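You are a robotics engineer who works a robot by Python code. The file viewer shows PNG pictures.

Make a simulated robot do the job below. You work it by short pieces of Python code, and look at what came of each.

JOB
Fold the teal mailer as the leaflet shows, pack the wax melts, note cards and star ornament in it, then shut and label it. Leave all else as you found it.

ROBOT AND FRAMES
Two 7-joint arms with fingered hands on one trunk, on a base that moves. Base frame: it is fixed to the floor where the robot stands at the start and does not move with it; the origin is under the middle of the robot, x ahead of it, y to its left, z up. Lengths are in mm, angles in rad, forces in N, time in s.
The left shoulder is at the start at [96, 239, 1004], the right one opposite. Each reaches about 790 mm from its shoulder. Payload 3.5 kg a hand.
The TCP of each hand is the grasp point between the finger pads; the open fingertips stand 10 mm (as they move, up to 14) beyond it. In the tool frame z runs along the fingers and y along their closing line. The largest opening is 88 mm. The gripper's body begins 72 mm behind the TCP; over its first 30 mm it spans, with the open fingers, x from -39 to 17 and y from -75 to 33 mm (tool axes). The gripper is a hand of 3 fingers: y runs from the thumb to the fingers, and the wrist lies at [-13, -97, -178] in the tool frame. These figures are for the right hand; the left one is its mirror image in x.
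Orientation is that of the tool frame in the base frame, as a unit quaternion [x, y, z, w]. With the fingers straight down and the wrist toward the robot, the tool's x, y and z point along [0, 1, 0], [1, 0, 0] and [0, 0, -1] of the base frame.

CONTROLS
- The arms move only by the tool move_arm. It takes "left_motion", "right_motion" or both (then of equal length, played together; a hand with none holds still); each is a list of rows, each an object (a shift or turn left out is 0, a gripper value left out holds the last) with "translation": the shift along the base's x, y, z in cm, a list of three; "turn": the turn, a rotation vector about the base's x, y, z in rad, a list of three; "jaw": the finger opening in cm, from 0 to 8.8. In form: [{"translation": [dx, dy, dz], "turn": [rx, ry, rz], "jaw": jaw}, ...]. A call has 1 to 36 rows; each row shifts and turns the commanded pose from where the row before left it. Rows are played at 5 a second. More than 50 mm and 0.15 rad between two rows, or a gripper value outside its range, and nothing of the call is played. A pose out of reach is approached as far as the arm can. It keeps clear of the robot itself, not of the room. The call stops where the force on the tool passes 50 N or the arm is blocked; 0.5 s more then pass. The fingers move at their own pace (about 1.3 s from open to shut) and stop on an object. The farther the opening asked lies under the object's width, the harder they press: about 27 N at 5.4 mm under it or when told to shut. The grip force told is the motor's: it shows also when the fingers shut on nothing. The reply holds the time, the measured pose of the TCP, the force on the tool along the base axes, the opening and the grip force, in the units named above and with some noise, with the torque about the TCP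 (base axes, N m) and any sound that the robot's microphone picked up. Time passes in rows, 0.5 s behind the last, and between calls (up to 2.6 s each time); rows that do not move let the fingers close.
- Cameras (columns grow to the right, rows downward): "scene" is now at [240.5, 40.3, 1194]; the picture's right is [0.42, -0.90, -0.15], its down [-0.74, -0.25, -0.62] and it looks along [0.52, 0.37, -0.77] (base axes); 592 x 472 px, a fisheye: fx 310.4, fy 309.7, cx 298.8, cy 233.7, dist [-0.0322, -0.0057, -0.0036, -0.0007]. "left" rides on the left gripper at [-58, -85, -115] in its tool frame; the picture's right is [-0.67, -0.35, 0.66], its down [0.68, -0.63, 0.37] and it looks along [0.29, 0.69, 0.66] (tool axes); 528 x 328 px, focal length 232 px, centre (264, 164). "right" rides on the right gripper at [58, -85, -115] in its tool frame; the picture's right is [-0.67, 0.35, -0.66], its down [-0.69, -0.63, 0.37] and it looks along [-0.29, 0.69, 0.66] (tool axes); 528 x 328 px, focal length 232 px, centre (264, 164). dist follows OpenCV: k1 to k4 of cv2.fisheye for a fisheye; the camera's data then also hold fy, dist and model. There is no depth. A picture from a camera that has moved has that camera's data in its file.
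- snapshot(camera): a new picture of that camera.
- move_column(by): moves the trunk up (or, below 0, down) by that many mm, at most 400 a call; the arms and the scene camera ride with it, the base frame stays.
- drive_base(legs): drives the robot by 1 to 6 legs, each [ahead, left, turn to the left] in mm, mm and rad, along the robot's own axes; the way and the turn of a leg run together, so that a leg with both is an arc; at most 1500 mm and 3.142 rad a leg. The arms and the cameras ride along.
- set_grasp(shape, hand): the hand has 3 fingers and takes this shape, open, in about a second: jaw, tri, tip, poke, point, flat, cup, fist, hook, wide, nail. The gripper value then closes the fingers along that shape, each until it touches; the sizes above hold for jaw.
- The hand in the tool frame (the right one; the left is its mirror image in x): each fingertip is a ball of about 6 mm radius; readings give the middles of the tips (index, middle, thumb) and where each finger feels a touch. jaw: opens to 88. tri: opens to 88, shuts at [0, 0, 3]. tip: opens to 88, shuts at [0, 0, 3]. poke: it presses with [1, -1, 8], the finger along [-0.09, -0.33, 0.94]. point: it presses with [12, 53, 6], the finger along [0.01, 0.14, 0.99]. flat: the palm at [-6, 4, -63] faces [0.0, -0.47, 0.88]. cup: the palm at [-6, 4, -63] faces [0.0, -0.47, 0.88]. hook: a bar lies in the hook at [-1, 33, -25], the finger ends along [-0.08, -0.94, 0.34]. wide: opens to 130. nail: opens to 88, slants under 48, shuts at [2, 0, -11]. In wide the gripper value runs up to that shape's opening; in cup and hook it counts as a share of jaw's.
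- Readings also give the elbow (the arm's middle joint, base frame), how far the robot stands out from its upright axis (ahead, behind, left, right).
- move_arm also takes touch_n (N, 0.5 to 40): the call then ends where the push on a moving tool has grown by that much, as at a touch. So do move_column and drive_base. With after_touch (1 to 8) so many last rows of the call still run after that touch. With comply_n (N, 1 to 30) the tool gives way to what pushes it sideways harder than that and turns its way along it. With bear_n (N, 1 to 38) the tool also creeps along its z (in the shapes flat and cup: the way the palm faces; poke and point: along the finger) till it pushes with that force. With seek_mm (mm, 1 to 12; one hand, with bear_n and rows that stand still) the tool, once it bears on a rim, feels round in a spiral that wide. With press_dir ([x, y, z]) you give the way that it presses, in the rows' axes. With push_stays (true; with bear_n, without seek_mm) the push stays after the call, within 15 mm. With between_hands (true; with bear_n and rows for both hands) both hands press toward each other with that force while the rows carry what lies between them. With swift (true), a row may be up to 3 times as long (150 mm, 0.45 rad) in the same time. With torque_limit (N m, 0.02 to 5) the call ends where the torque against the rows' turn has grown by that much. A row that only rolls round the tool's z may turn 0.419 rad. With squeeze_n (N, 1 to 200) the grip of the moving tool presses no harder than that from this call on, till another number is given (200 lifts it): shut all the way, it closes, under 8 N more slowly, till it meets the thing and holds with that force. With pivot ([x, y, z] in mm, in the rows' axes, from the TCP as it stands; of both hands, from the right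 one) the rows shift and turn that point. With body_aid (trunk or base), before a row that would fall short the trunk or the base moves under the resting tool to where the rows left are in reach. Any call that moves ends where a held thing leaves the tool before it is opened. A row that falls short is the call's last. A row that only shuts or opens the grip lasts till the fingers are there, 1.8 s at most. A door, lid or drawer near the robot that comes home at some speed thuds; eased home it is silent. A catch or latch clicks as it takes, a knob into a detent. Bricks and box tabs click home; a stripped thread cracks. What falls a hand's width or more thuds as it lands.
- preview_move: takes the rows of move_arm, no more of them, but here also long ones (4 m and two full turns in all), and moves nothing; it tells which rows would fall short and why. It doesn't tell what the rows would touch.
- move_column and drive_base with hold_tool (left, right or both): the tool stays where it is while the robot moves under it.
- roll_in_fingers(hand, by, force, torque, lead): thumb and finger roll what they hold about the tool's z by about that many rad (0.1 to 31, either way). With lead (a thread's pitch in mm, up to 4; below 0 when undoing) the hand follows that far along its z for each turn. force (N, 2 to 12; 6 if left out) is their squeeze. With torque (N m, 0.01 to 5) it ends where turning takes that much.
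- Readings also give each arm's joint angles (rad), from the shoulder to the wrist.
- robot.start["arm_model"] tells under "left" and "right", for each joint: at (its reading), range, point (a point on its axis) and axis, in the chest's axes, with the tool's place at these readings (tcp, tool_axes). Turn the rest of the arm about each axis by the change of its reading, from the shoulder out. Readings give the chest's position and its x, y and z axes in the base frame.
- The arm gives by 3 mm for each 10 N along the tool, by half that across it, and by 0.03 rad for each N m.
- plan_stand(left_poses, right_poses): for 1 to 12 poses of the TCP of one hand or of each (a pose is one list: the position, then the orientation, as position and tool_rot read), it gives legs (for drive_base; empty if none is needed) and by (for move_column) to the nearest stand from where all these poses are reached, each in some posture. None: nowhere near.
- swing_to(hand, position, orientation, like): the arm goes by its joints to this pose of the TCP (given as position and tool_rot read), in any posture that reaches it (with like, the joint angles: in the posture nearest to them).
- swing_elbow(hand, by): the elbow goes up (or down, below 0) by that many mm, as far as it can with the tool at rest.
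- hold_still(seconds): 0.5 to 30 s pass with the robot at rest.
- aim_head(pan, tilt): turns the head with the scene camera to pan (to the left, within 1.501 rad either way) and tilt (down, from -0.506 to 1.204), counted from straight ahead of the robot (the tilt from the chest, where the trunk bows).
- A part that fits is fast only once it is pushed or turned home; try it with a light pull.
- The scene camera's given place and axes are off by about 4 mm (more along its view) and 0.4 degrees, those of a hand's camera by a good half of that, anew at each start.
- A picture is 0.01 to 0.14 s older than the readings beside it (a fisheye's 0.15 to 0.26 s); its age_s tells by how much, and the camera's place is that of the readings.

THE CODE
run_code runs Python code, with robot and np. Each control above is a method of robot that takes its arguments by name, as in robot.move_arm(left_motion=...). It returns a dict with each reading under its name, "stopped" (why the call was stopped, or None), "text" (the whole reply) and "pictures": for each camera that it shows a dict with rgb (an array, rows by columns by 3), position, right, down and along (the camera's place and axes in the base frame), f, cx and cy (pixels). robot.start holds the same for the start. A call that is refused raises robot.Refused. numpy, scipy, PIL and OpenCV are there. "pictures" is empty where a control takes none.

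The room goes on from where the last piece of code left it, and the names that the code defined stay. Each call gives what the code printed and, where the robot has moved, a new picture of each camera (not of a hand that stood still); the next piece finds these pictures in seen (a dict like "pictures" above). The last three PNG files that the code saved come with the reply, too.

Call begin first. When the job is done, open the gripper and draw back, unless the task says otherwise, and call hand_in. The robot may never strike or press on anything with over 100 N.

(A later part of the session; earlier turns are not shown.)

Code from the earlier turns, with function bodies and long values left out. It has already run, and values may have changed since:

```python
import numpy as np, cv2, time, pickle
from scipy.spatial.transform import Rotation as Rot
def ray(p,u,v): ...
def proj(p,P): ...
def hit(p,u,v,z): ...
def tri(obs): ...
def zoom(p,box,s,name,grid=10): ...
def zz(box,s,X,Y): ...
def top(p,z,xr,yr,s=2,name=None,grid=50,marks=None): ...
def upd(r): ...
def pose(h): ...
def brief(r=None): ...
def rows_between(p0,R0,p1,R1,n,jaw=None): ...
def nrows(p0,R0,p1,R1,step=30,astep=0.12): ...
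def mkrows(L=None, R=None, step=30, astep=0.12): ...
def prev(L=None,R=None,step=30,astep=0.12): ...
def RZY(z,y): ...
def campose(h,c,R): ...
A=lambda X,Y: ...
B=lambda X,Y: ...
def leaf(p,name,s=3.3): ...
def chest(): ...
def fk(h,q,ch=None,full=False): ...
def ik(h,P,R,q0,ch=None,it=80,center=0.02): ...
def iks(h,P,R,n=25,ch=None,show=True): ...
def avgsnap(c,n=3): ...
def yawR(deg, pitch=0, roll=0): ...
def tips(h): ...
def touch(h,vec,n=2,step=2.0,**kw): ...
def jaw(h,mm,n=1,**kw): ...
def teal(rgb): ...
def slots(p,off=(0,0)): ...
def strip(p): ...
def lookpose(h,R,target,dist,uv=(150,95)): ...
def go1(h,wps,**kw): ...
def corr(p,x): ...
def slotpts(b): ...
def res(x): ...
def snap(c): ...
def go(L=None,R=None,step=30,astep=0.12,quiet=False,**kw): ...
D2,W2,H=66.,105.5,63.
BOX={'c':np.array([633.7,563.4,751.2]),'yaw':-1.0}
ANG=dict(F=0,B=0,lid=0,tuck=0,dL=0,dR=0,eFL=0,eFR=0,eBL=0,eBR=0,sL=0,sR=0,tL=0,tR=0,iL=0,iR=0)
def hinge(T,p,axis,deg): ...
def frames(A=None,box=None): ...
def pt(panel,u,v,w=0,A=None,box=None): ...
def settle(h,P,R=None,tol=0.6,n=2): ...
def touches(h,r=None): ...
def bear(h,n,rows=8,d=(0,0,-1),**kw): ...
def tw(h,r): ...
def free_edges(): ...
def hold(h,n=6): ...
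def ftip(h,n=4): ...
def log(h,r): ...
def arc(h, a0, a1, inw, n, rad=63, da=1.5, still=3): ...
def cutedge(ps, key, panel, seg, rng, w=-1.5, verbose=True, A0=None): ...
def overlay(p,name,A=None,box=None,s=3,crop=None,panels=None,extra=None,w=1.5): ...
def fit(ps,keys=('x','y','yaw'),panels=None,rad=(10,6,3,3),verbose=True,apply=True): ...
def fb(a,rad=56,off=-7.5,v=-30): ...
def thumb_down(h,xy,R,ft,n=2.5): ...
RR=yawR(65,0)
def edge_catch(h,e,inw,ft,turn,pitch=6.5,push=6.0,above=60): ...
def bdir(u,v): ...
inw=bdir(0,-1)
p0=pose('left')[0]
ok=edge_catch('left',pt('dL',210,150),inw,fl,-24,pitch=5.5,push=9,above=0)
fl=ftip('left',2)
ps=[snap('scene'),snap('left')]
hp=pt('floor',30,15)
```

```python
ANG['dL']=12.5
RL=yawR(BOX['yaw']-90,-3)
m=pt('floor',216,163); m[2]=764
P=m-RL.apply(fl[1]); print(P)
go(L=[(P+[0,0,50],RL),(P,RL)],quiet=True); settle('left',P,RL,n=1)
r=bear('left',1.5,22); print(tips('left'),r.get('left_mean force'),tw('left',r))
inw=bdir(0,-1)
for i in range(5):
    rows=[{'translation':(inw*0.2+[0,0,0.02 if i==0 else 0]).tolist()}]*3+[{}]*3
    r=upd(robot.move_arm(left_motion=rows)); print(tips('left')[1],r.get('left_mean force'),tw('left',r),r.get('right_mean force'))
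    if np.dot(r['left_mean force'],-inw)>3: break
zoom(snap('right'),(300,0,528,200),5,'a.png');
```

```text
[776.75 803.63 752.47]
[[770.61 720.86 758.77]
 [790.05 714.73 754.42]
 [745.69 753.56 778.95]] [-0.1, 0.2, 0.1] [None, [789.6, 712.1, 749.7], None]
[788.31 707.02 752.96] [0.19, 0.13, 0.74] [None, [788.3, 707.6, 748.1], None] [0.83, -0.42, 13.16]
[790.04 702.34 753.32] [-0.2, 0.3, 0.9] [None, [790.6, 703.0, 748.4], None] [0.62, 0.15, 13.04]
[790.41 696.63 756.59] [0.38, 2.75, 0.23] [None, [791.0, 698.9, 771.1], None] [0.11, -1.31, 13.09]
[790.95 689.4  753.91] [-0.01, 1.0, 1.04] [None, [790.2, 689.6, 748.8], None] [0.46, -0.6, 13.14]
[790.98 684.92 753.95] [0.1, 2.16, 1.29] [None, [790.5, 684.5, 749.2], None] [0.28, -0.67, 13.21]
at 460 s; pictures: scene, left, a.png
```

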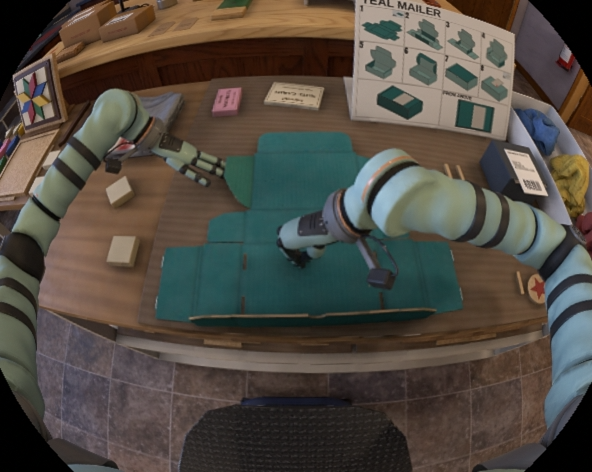

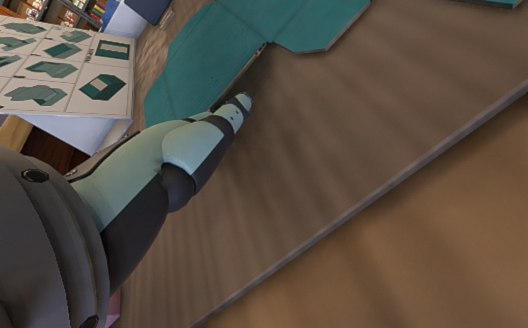

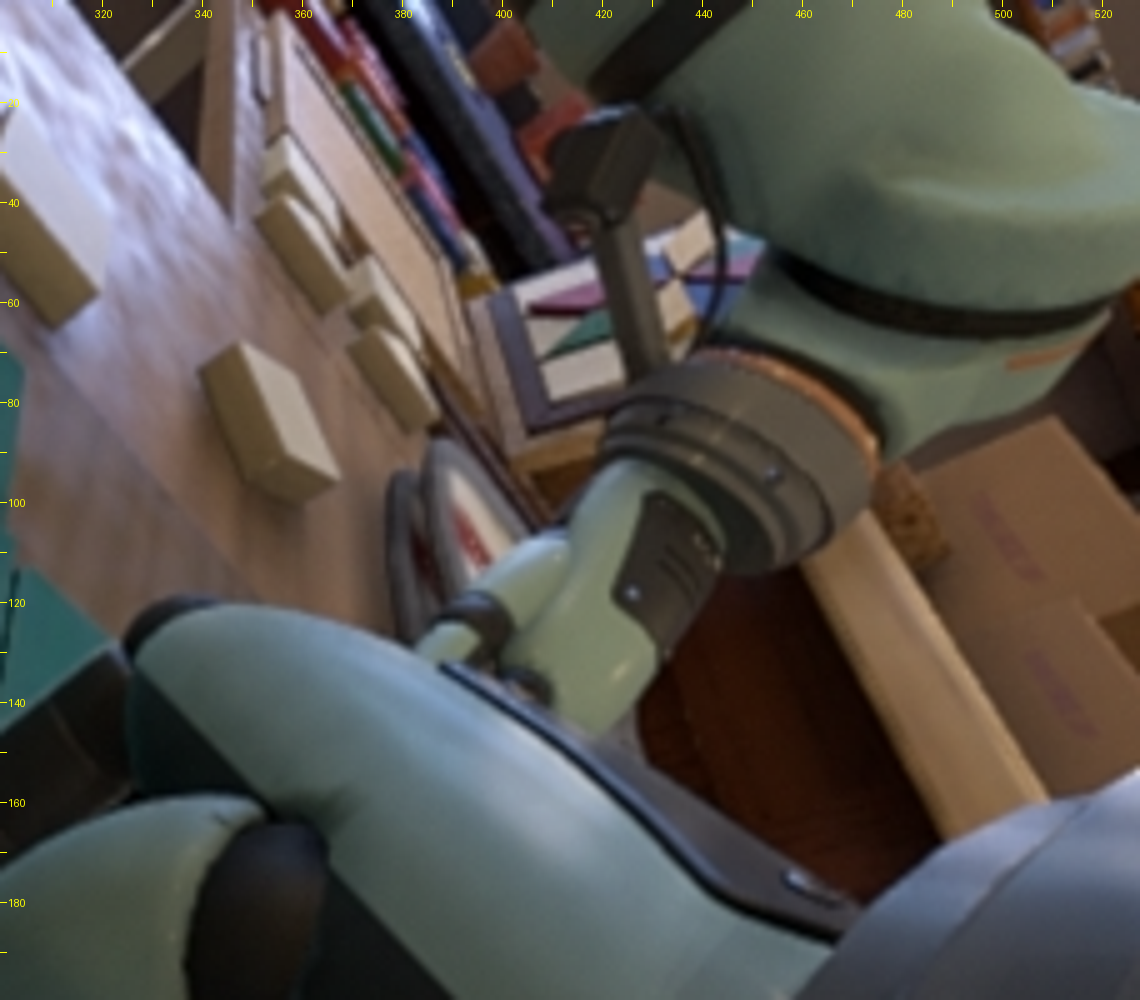

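```python
def tipgo(h,k,wps,ft,**kw): return go1(h,[(np.array(p,float)-R.apply(ft[k]),R) for p,R in wps],**kw)
RL2=yawR(BOX['yaw']-90,16)
r=tipgo('left',1,[([790,682,768],RL),([789,675,785],RL2)],fl,step=4,astep=0.03,quiet=True)
r=upd(robot.hold_still(seconds=0.5)); print(tips('left')[1],r.get('left_mean force'),tw('left',r),r.get('right_mean force'))
for y in (665,655,645):
    r=tipgo('left',1,[([789,y,785+(675-y)*0.15],RL2)],fl,step=3,quiet=True)
    r=upd(robot.hold_still(seconds=0.5)); print(tips('left')[1],r.get('left_mean force'),tw('left',r),r.get('right_mean force'))
    if r['left_mean force'][1]>3: break
ps=[snap('scene'),snap('left')]
ANG['B']=15; fit(ps[:1],keys=('B','lid'),panels=['tuck','dR','eBL','eBR'])
overlay(ps[0],'a.png',crop=(120,80,480,350),s=3.6);
```

```text
[788.17 677.06 783.01] [0.08, 0.77, -0.74] [None, [786.7, 686.5, 796.6], None] [0.2, -0.65, 13.33]
[789.5  663.62 786.52] [0.43, 2.08, -1.44] [[767.3, 670.8, 793.6], [786.4, 662.4, 792.6], None] [-0.61, -0.93, 13.59]
[789.37 654.31 788.2 ] [-0.26, 0.97, -1.76] [None, [787.5, 663.2, 801.6], None] [-0.26, -0.66, 13.37]
[788.86 644.09 790.97] [0.91, 1.33, -2.07] [None, [785.1, 653.4, 802.7], [738.0, 684.4, 803.7]] [-0.39, -0.98, 13.7]
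fit {'B': 15.2, 'lid': 7.3} n [65] med 0.25
at 470 s; pictures: scene, left, a.png
```

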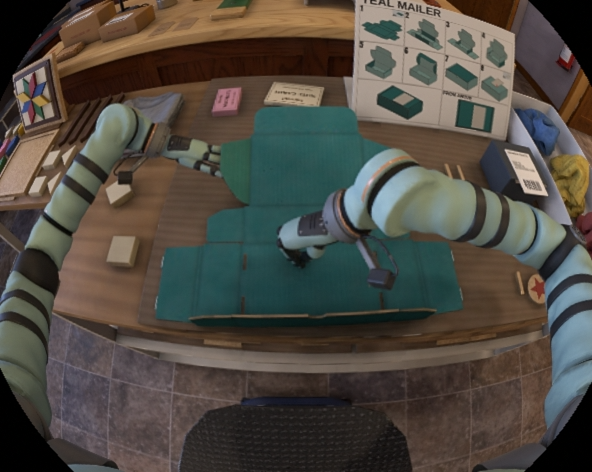

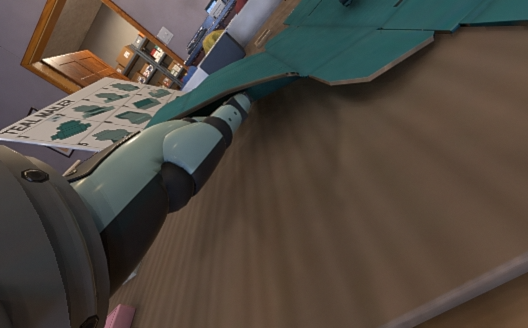

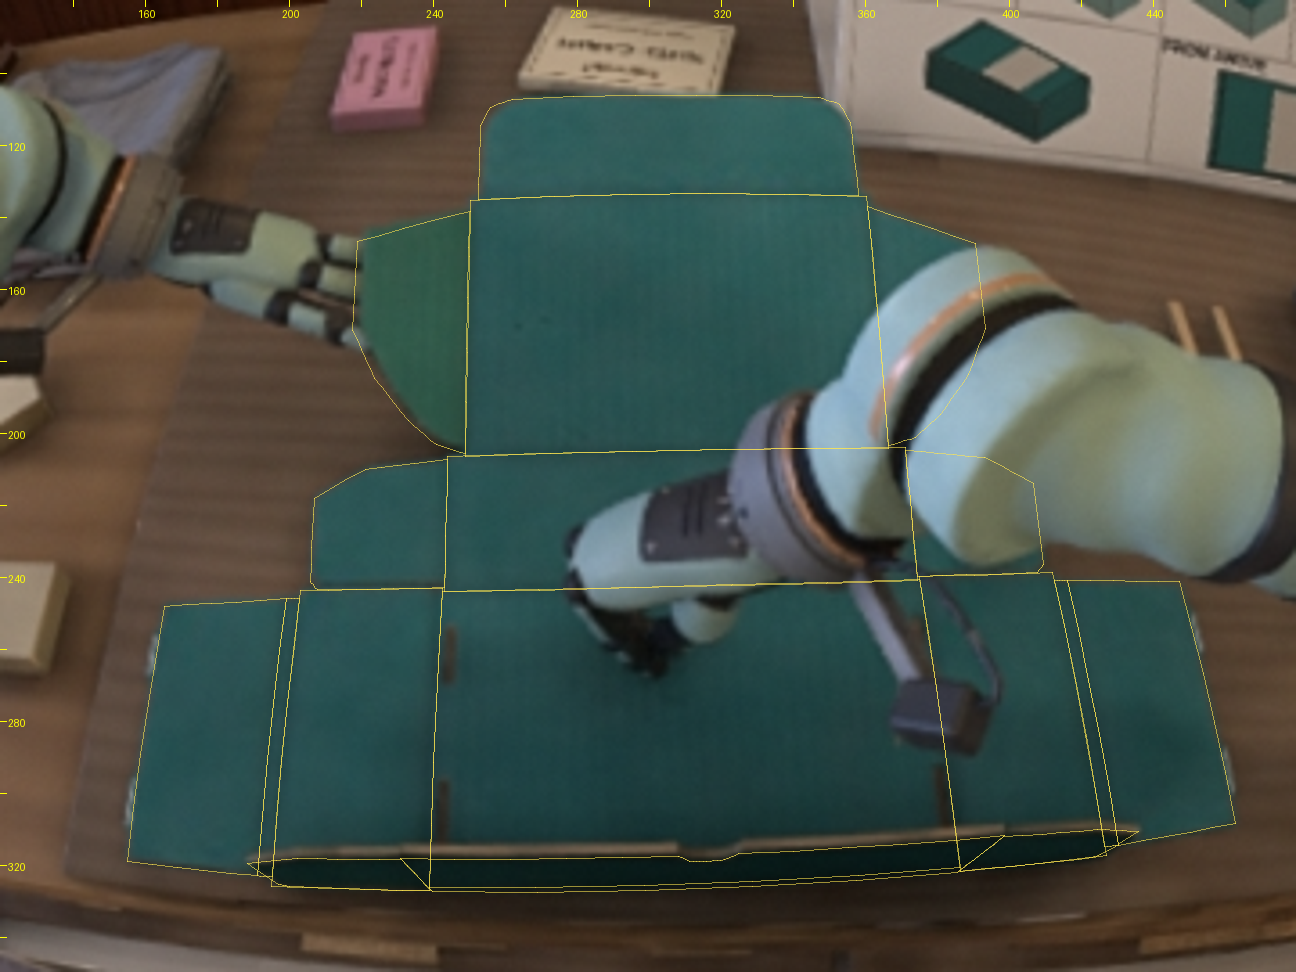

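```python
def about(h,c,axis,degs,frac=1.0,ref=None):
    # waypoints that carry point ref (world) about the axis; the hand turns by frac of it
    p,R=pose(h); axis=np.array(axis,float)/np.linalg.norm(axis); ref=p if ref is None else np.array(ref); loc=R.inv().apply(ref-p); out=[]
    for d in degs:
        Q=Rot.from_rotvec(axis*np.radians(d)); Rr=Rot.from_rotvec(axis*np.radians(d*frac))*R
        out.append((c+Q.apply(ref-c)-Rr.apply(loc),Rr))
    return out
cB=pt('floor',D2,0); axB=bdir(0,-1)
W=about('left',cB,axB,np.arange(4,49,4),1.0,tips('left')[1])
r=prev(L=W)
if 'every row' in r['text']:
    for i in range(0,12,4):
        r=go(L=W[i:i+4],step=6,quiet=True); r=upd(robot.hold_still(seconds=0.5))
        print(tips('left')[1],r.get('left_mean force'),tw('left',r),r.get('right_mean force'))
    ps=[snap('scene')]
    ANG['B']=62; fit(ps[:1],keys=('B','lid'),panels=['tuck','dR','eBL','eBR'])
    overlay(ps[0],'a.png',crop=(120,20,480,350),s=3.2);
```

```text
every row is in reach
left fingertips at the last pose, as now bent (base frame): [[699.0, 652.0, 872.0], [710.0, 641.0, 888.0], [672.0, 686.0, 863.0]]
[773.1  645.8  827.41] [1.55, 1.25, -1.85] [[749.8, 653.9, 826.5], None, [719.3, 685.4, 827.5]] [0.17, -0.66, 13.47]
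[748.4  644.14 860.63] [1.36, 1.05, -0.81] [[721.3, 660.3, 864.5], None, None] [-0.31, -0.39, 13.28]
[712.42 643.49 885.49] [1.56, 1.26, -0.9] [[689.9, 650.3, 874.3], None, [666.2, 682.9, 860.0]] [-0.12, -1.01, 13.02]
fit {'B': 64.1, 'lid': 6.5} n [66] med 0.24
at 477 s; pictures: scene, left, a.png
```

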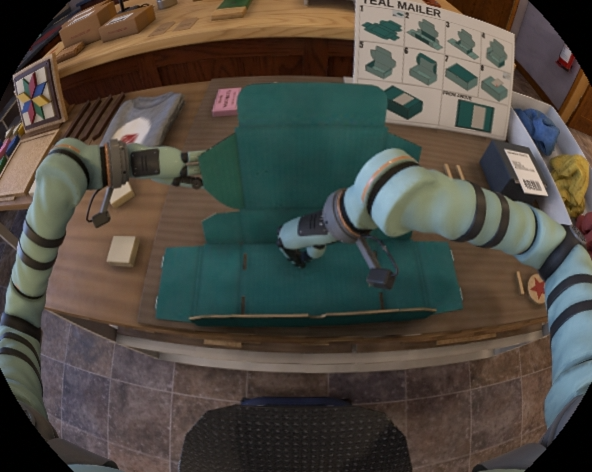

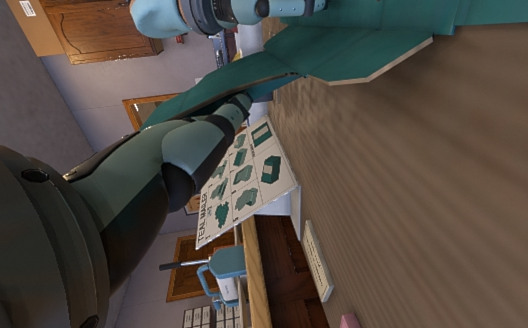

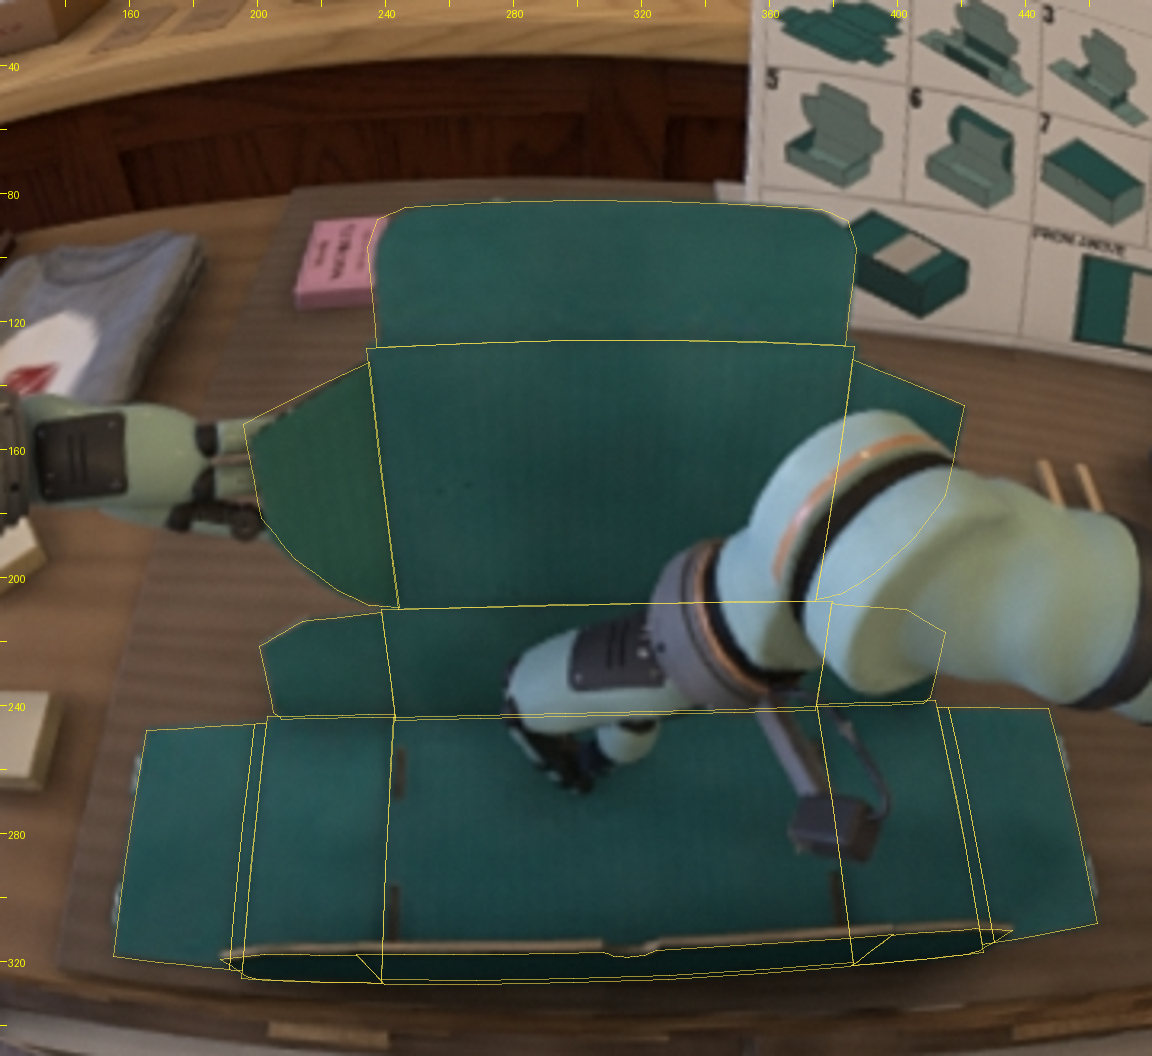

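```python
W=about('left',cB,axB,-np.arange(4,33,4),1.0,tips('left')[1])
go(L=W,step=8,quiet=True)
p0=pose('left')[0]
go(L=[(p0+[0,70,5],None),([680,800,930],yawR(-60,0))],quiet=True,step=15)
go(R=[(pose('right')[0]+[0,0,100],None),([600,380,880],yawR(65))],quiet=True)
upd(robot.set_grasp(shape='poke',hand='left'))
r=upd(robot.drive_base(legs=[[-95,-15,0]])); print(r['robot x, y, heading'])
upd(robot.aim_head(pan=0,tilt=0.6)); robot.hold_still(seconds=0.5)
ps=[snap('scene'),snap('right'),snap('left')]
fit(ps[:1],panels=['iL','iR']); ANG['B']=40; ANG['lid']=0; ANG['F']=90
fit(ps,keys=('B','lid','dL'),panels=['tuck','dR','dL','eBL','eBR'])
overlay(ps[0],'a.png',crop=(120,40,480,330),s=3.4);
```

```text
[71.0, 549.4, 0.008]
fit {'x': 578.6, 'y': 544.5, 'yaw': 1.8} n [61] med 0.25
fit {'B': 34.2, 'lid': 1.8, 'dL': 19.5} n [125, 58, 86] med 0.25
at 492 s; pictures: scene, right, left, a.png
```

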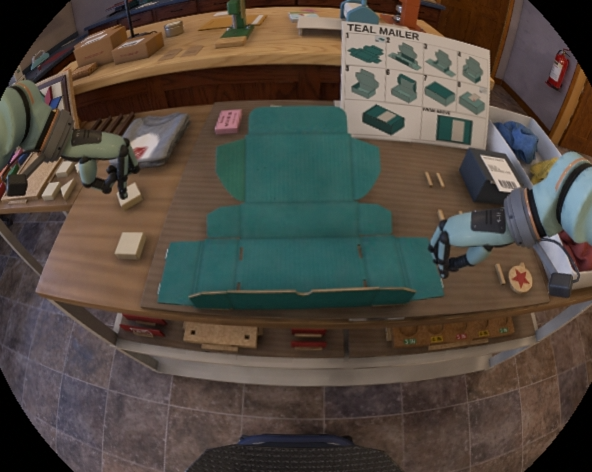

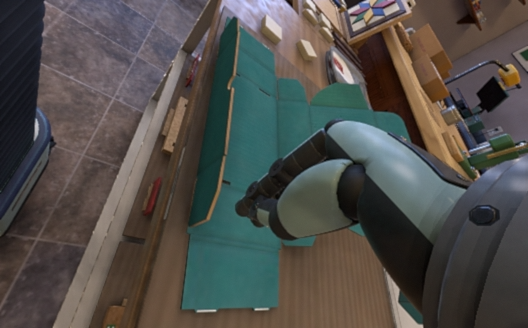

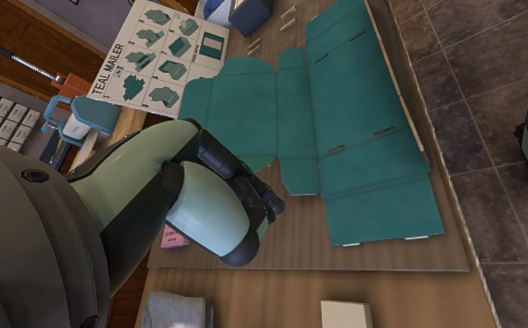

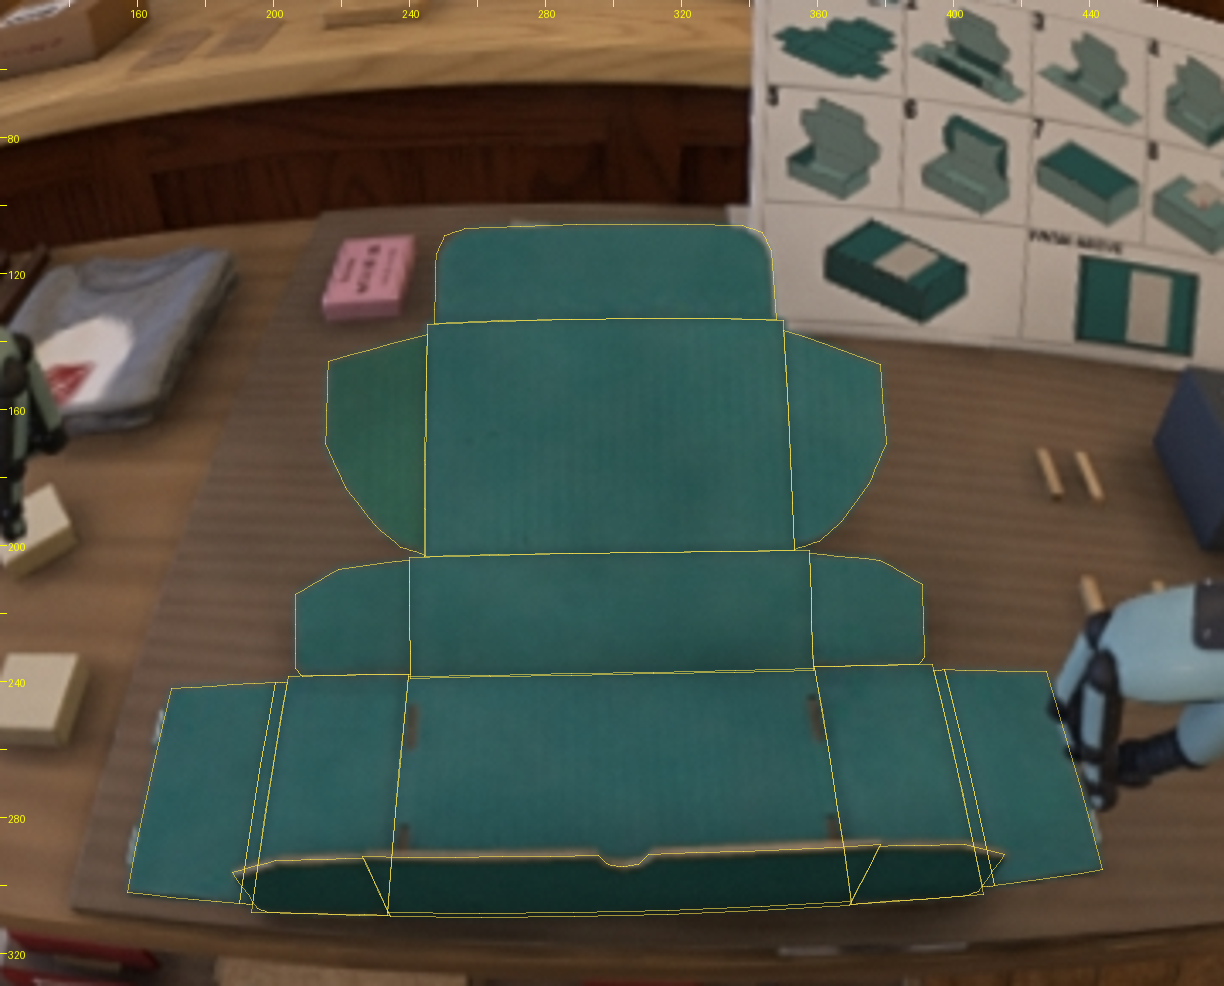

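```python
hp=pt('floor',30,-208)
go(R=[([hp[0],hp[1],840],yawR(75)),([hp[0],hp[1],775],yawR(75))],quiet=True)
hold('right',20)
fl=ftip('left',2); print(fl)
def tk(b,l=9,t=3,u=301,v=-15,w=-8): return pt('tuck',u,v,w,A={'B':b,'lid':l,'tuck':t})
def RLb(b): return yawR(-35,np.interp(b,[34,80,135],[0,5,0]))
start=tk(34,2,0,u=303,w=-11)
W=[(start+[25,20,70],RLb(34)),(start+[25,0,0],RLb(34)),(start,RLb(34))]+[(tk(b),RLb(b)) for b in range(40,140,8)]
WL=[(p-R.apply(fl[0]),R) for p,R in W]
print([w[0].round() for w in WL])
r=prev(L=WL,step=200,astep=0.6)
```

```text
hold [614.2 336.5 759.6] [0.07, -1.4, 17.71] None [5.6, -3.4, 1.8]
[[ -3.1  -3.2   1.2]
 [  8.1  -3.4 -38.7]
 [ -5.3  -3.1 -33.5]]
[array([874., 559., 950.]), array([874., 539., 880.]), array([849., 539., 880.]), array([815., 537., 919.]), array([790., 537., 940.]), array([763., 536., 958.]), array([733., 535., 972.]), array([701., 534., 981.]), array([669., 533., 986.]), array([636., 532., 987.]), array([604., 531., 983.]), array([572., 530., 974.]), array([542., 529., 961.]), array([514., 528., 944.]), array([489., 527., 923.]), array([466., 527., 899.])]
left hand would fall short: row 2, 3, 4 (row 2: the arm is stretched; short by 42.0 mm and 0.052 rad; another posture of the arm reaches the last pose; with body_aid the robot looks for a place from which the rows are in reach)
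left fingertips at the last pose, as now bent (base frame): [[463.0, 525.0, 898.0], [470.0, 534.0, 938.0], [462.0, 523.0, 933.0]]
at 499 s; pictures: scene, right
```

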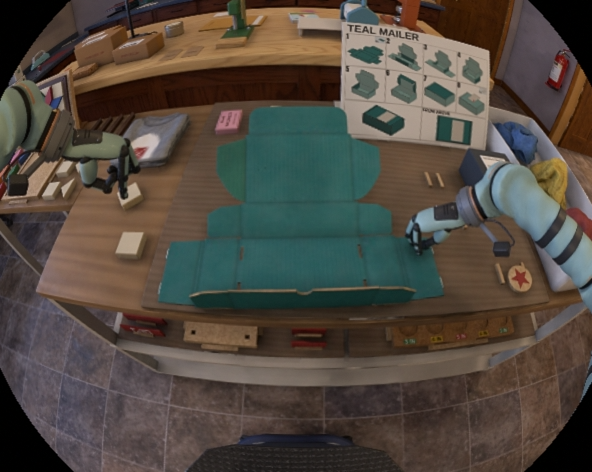

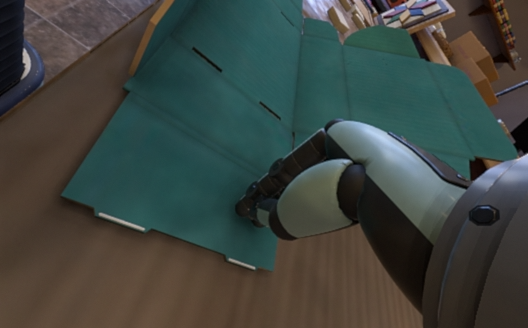

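```python
upd(robot.set_grasp(shape='point',hand='left')); fl=ftip('left',2); print(fl)
def tk(b,l=9,t=3,u=301,v=0,w=-8): return pt('tuck',u,v,w,A={'B':b,'lid':l,'tuck':t})
def RLb(b): return yawR(np.interp(b,[34,80,135],[-15,-25,-45]),np.interp(b,[34,80,135],[-8,-5,-5]))
start=tk(34,2,0,u=312,w=-14)
W=[(start+[14,20,60],RLb(34)),(start+[14,0,0],RLb(34)),(start,RLb(34))]+[(tk(b),RLb(b)) for b in range(40,140,8)]
WL=[(p-R.apply(fl[0]),R) for p,R in W]
print(start,pt('tuck',314,0))
r=prev(L=[([700,700,1000],RLb(34))]+WL,step=200,astep=0.6)
```

```text
[[-11.2  49.4   2.5]
 [  8.   -6.7 -48.5]
 [-15.   26.3 -23.4]]
[852.97 553.1  881.97] [846.25 552.89 894.63]
every row is in reach
left fingertips at the last pose, as now bent (base frame): [[463.0, 540.0, 898.0], [440.0, 590.0, 953.0], [445.0, 552.0, 925.0]]
at 502 s; pictures: scene
```

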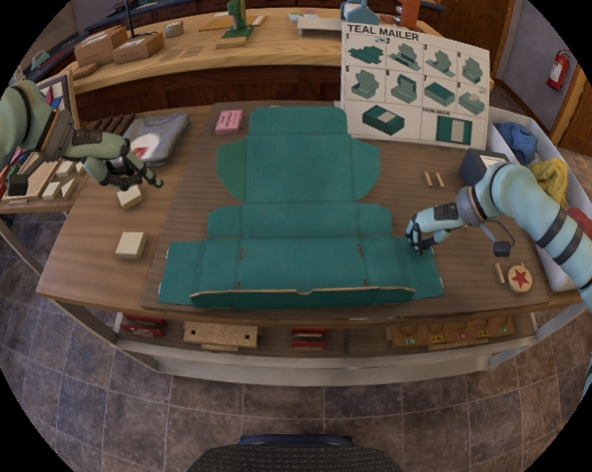

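```python
go(L=[([700,700,1000],RLb(34))]+WL[:2],quiet=True)
for i0,i1 in ((2,4),(4,6),(6,8),(8,11)):
    r=go(L=WL[i0:i1],step=8,quiet=True); r=upd(robot.hold_still(seconds=0.5))
    print(tips('left')[0],r.get('left_mean force'),tw('left',r),r.get('right_mean force'))
    if np.linalg.norm(r['left_mean force'])>5: break
ps=[snap('scene'),snap('right')]
ANG['B']=96; ANG['lid']=8
fit(ps,panels=['iL','iR'])
fit(ps,keys=('B','lid'),panels=['tuck','dR','dL','eBL','eBR'])
overlay(ps[0],'a.png',crop=(120,0,480,330),s=3.2); overlay(ps[1],'b.png',s=2.5);
```

```text
[813.96 549.61 921.81] [2.34, 0.0, 1.87] [[807.9, 550.0, 933.9], None, None] [-1.34, -0.37, 19.43]
[761.48 549.42 959.33] [0.81, 0.19, -0.09] [[755.7, 548.8, 972.1], None, None] [-0.8, -0.33, 19.14]
[699.01 546.3  982.64] [0.92, 0.1, 0.38] [[693.7, 547.2, 993.0], None, None] [-1.13, -0.44, 19.45]
[600.82 544.71 982.52] [0.91, -0.17, 0.49] [[596.5, 543.4, 980.7], None, None] [-0.8, -0.53, 19.42]
fit {'x': 572.9, 'y': 542.1, 'yaw': 3.5} n [65, 24] med 0.29
fit {'B': 91.5, 'lid': 11.8} n [109, 21] med 0.74
at 517 s; pictures: scene, left, a.png, b.png
```

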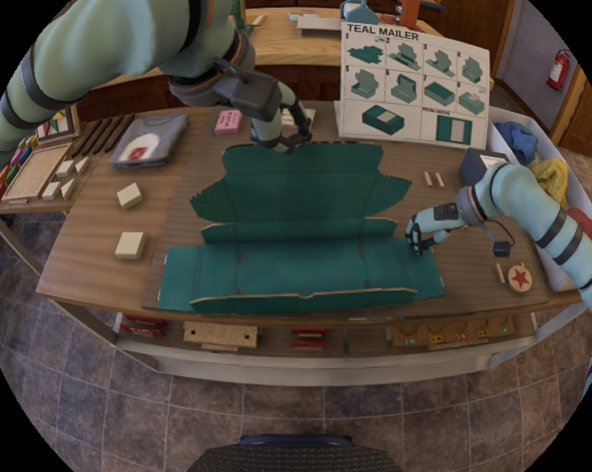

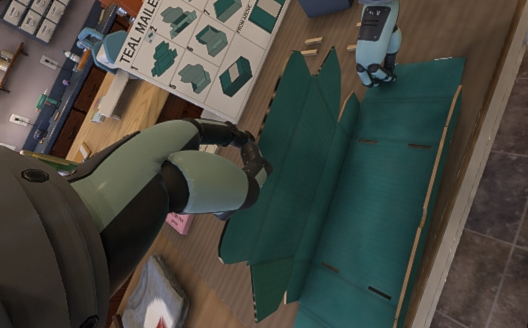

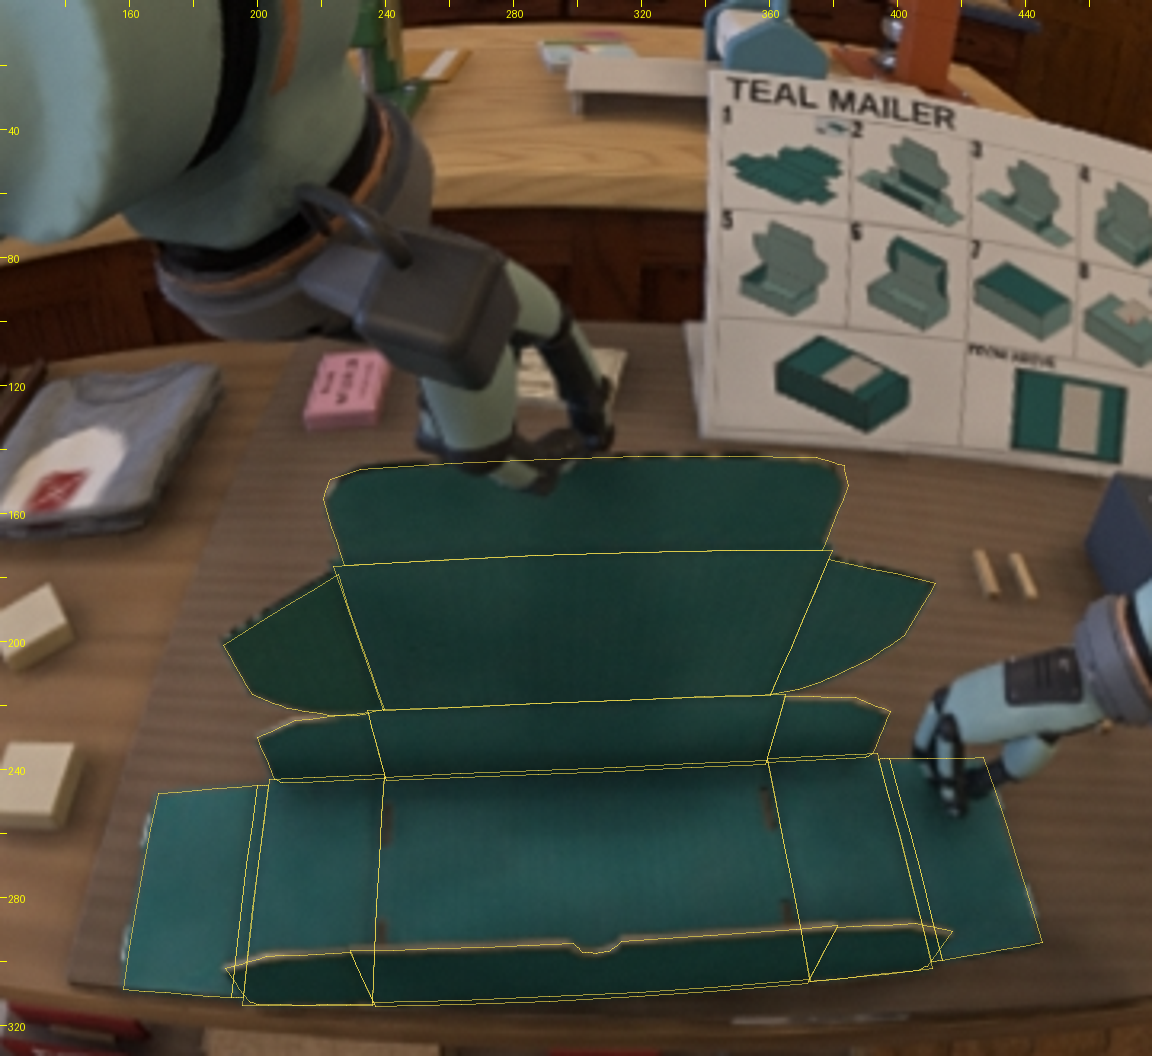

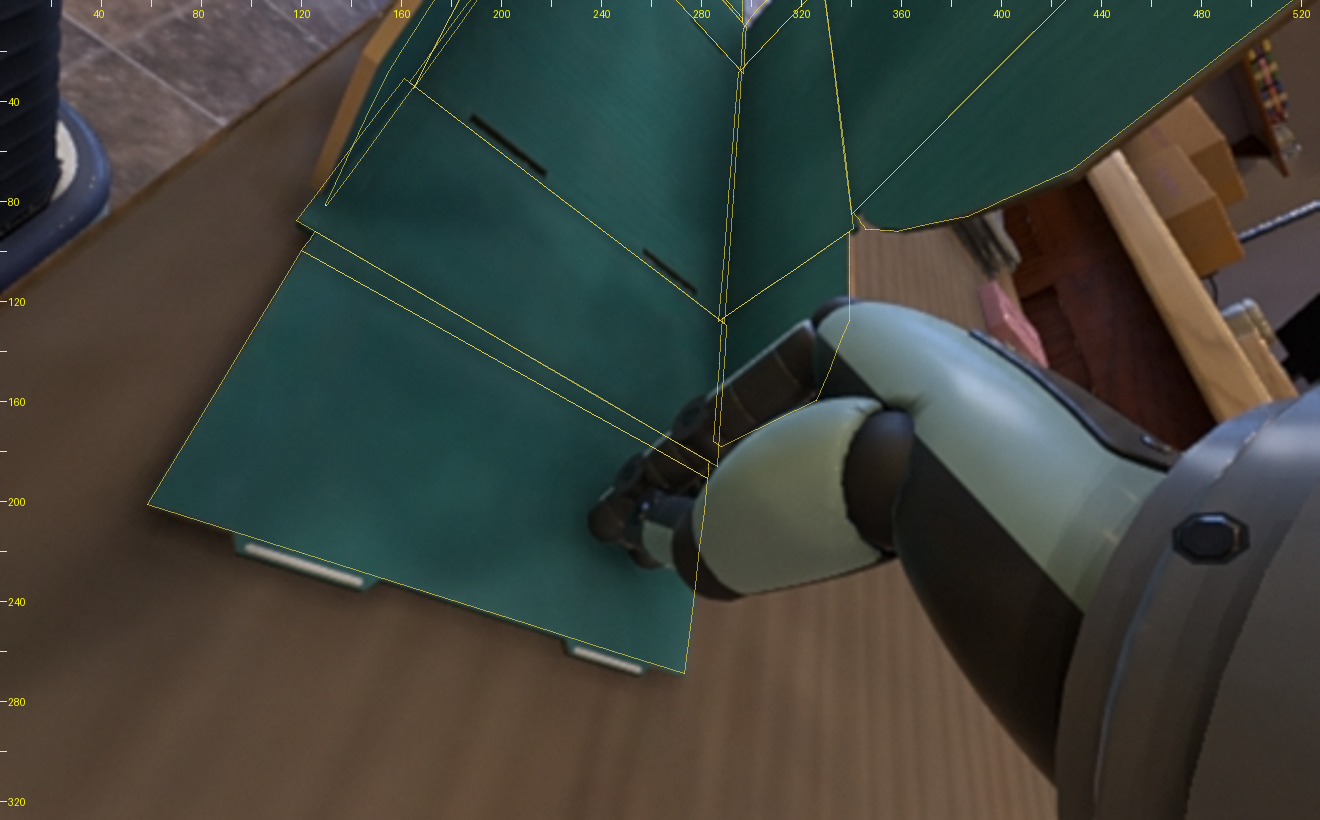

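```python
def tk(b,l=11,t=3,u=299,v=0,w=-8): return pt('tuck',u,v,w,A={'B':b,'lid':l,'tuck':t})
def wl(bs): return [(tk(b)-RLb(b).apply(fl[0]),RLb(b)) for b in bs]
for bs in ((98,105,112),(119,126,133)):
    r=go(L=wl(bs),step=8,quiet=True); r=upd(robot.hold_still(seconds=0.7))
    print(tips('left')[0],r.get('left_mean force'),tw('left',r),r.get('right_mean force'))
ps=[snap('right'),snap('scene')]; ANG['B']=133
fit(ps,panels=['iL','iR']); fit(ps[:1],keys=('B','lid'),panels=['tuck','dR','dL','eBL','eBR'])
overlay(ps[0],'b.png',s=2.5)
r=go(L=wl((125,115,105,95,85,78,72)),step=12,quiet=True); robot.hold_still(seconds=1.5)
ps=[snap('scene'),snap('right'),snap('left')]
ANG['B']=88; ANG['lid']=3
fit(ps[:2],panels=['iL','iR'])
fit(ps,keys=('B','lid'),panels=['tuck','dR','dL','eBL','eBR'])
overlay(ps[0],'a.png',crop=(120,0,480,330),s=3.2); overlay(ps[1],'c.png',s=2.5);
```

```text
[529.93 536.96 957.72] [0.75, -0.27, -0.1] [[526.8, 537.6, 955.3], None, None] [-0.76, -0.83, 18.95]
[464.86 531.58 902.9 ] [0.84, 0.16, 0.21] [[460.8, 531.9, 898.7], None, None] [-0.86, -0.47, 19.19]
fit {'x': 574.2, 'y': 541.8, 'yaw': 3.2} n [24, 27] med 0.25
fit {'B': 132.4, 'lid': 10.0} n [20] med 0.2
fit {'x': 572.7, 'y': 542.0, 'yaw': 3.6} n [64, 25] med 0.28
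fit {'B': 95.1, 'lid': 3.2} n [100, 22, 28] med 0.67
at 530 s; pictures: scene, left, b.png, a.png, c.png
```

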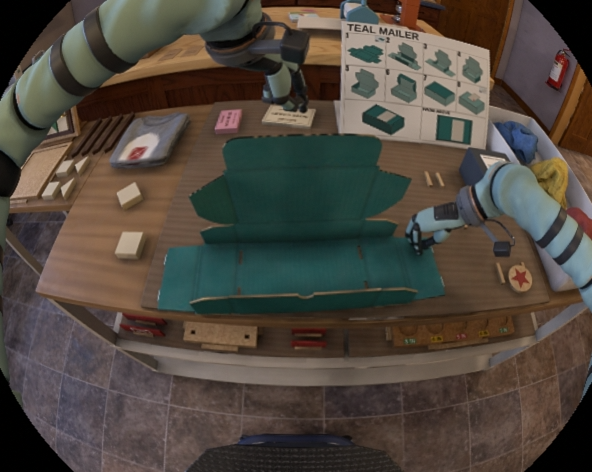

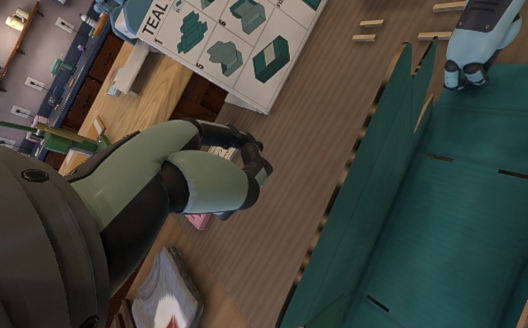

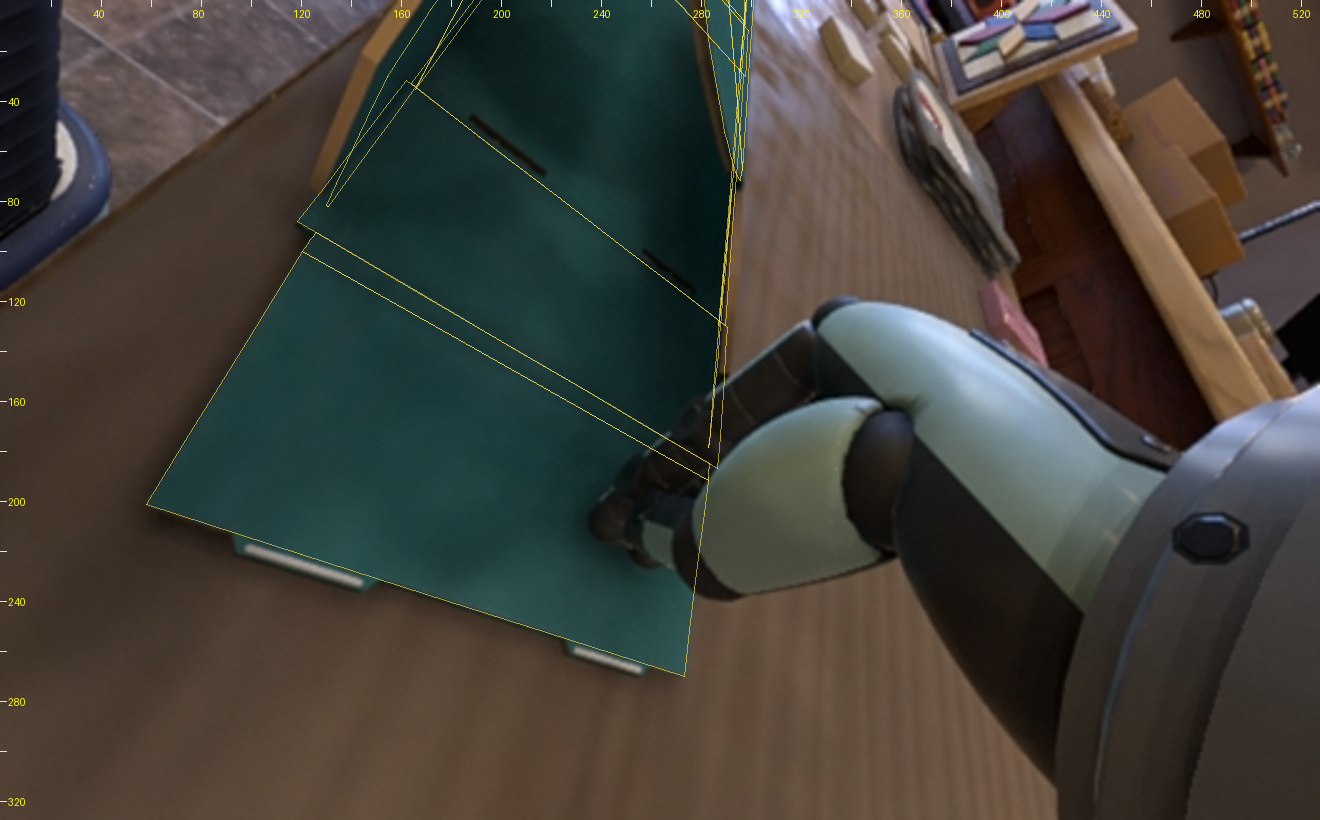

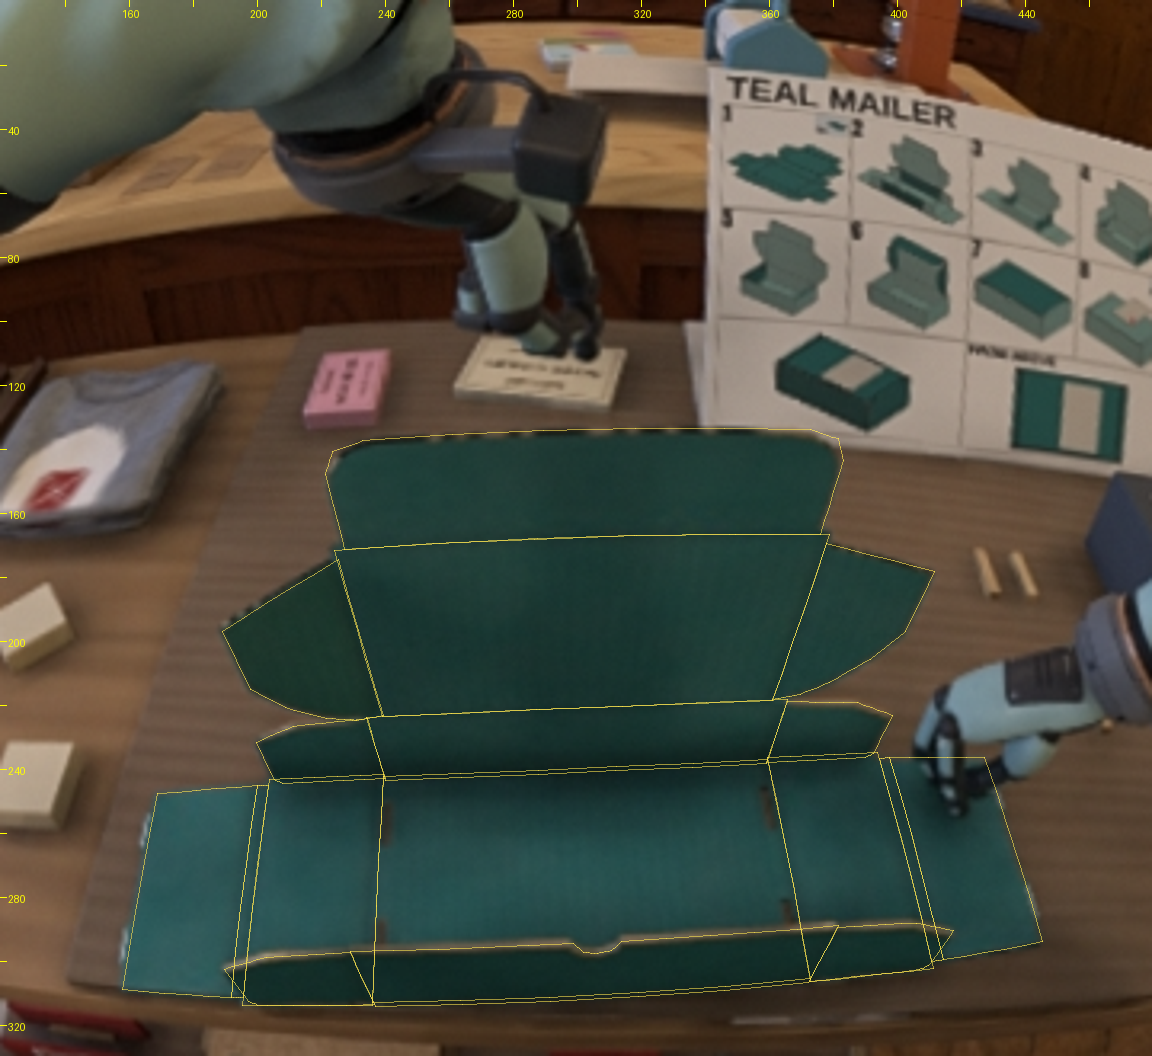

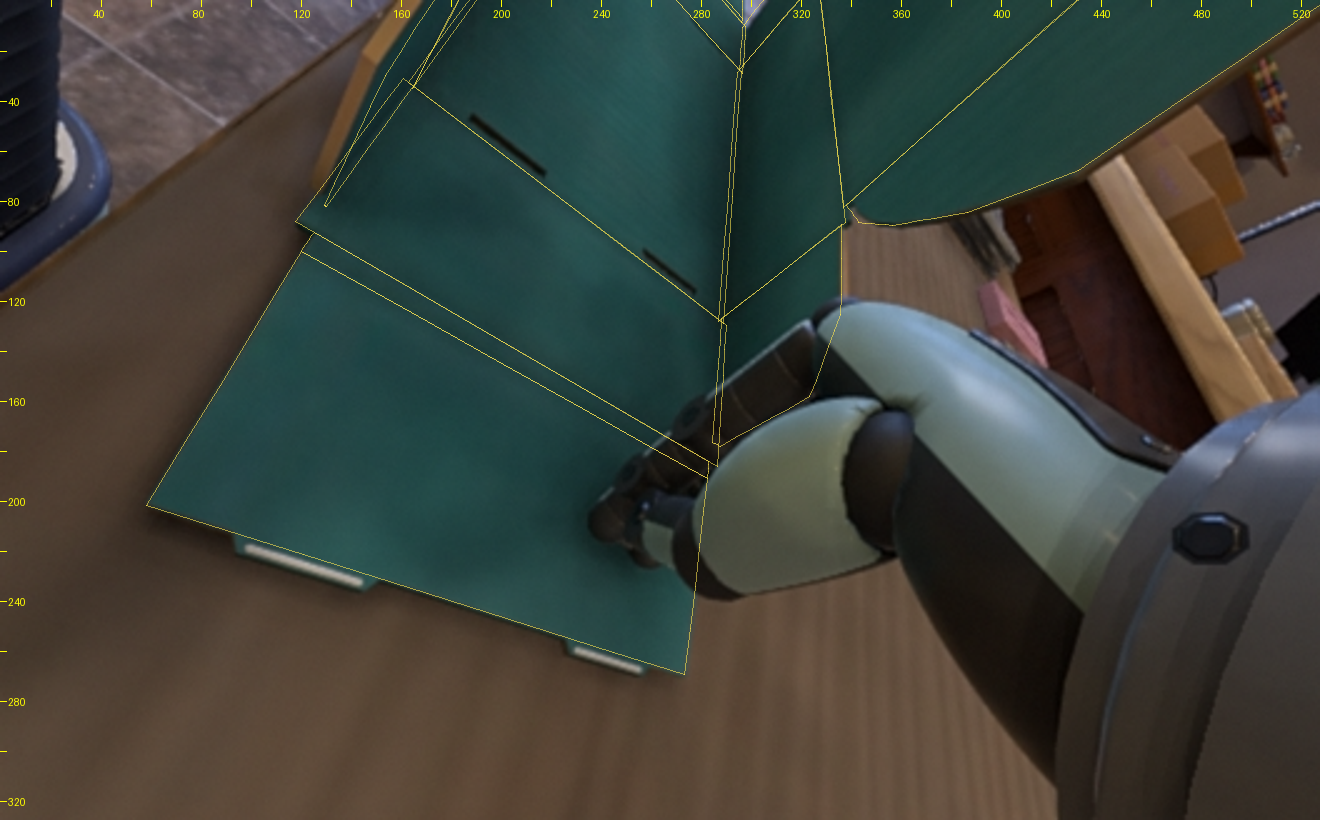

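```python
Rb=yawR(-30,5)
def tki(b,l=-6,t=-1,u=296,v=0,w=9): return pt('tuck',u,v,w,A={'B':b,'lid':l,'tuck':t})
s=tki(95,3,0,w=20)
p0=tips('left')[0]
tipgo('left',0,[(p0+[0,0,45],pose('left')[1]),(s+[0,0,45],Rb),(s,Rb)],fl,quiet=True)
def backbend(b):
    bs=np.arange(95,b-0.1,-5).tolist()+[b]
    r=tipgo('left',0,[(tki(x,np.interp(x,[70,95],[-6,3])),Rb) for x in bs],fl,step=10,quiet=True); r=upd(robot.hold_still(seconds=0.7))
    print(tips('left')[0],r.get('left_mean force'),tw('left',r),r.get('right_mean force'))
    p=snap('right'); A0=dict(ANG); ANG['B']=b; ANG['lid']=-4; fit([p],keys=('B','lid'),panels=['dR','eBR']); ANG.update(A0)
    r=tipgo('left',0,[(tki(x,np.interp(x,[70,95],[-6,3])),Rb) for x in bs[::-1]]+[(s,Rb)],fl,step=12,quiet=True); robot.hold_still(seconds=1)
    ps=[snap('scene'),snap('right')]
    fit(ps,panels=['iL','iR']); fit(ps,keys=('B','lid'),panels=['tuck','dR','dL','eBL','eBR']); return ps
ps=backbend(68)
```

```text
[733.86 552.23 964.1 ] [0.25, 0.21, 0.07] None [-0.48, -1.79, 19.72]
fit {'B': 65.6, 'lid': -3.9} n [15] med 0.15
fit {'x': 572.3, 'y': 541.2, 'yaw': 3.4} n [64, 25] med 0.44
fit {'B': 77.7, 'lid': 28.3} n [34, 4] med 0.74
at 543 s; pictures: scene, left
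```

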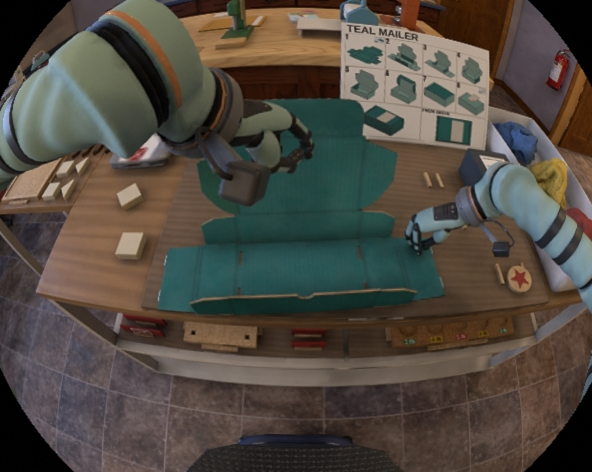

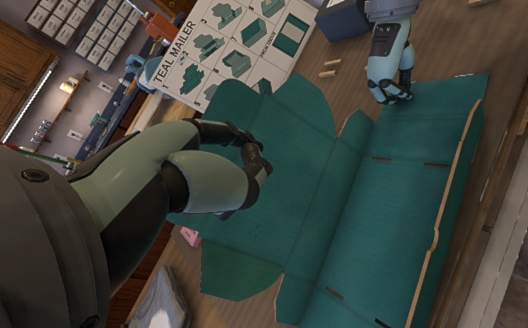

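```python
ps=[snap('scene'),snap('right'),snap('left')]
def fitm(ps,keys,panels,inits,**kw):
    A0=dict(ANG)
    for ini in inits:
        ANG.update(dict(zip(keys,ini))); fit(ps,keys=keys,panels=panels,**kw); ANG.update(A0)
fitm(ps,('B','lid'),['tuck','dR','dL','eBL','eBR'],[(68,0),(75,0)])
ANG['B']=72; ANG['lid']=0; fit(ps,keys=('B','lid'),panels=['tuck','dR','dL','eBL','eBR'])
overlay(ps[2],'a.png',s=2.5); overlay(ps[1],'c.png',s=2.5);
```

```text
fit {'B': 75.9, 'lid': -1.1} n [98, 18, 93] med 0.76
fit {'B': 75.9, 'lid': -1.2} n [98, 18, 93] med 0.75
fit {'B': 75.9, 'lid': -1.1} n [98, 18, 93] med 0.77
at 543 s; pictures: a.png, c.png
```

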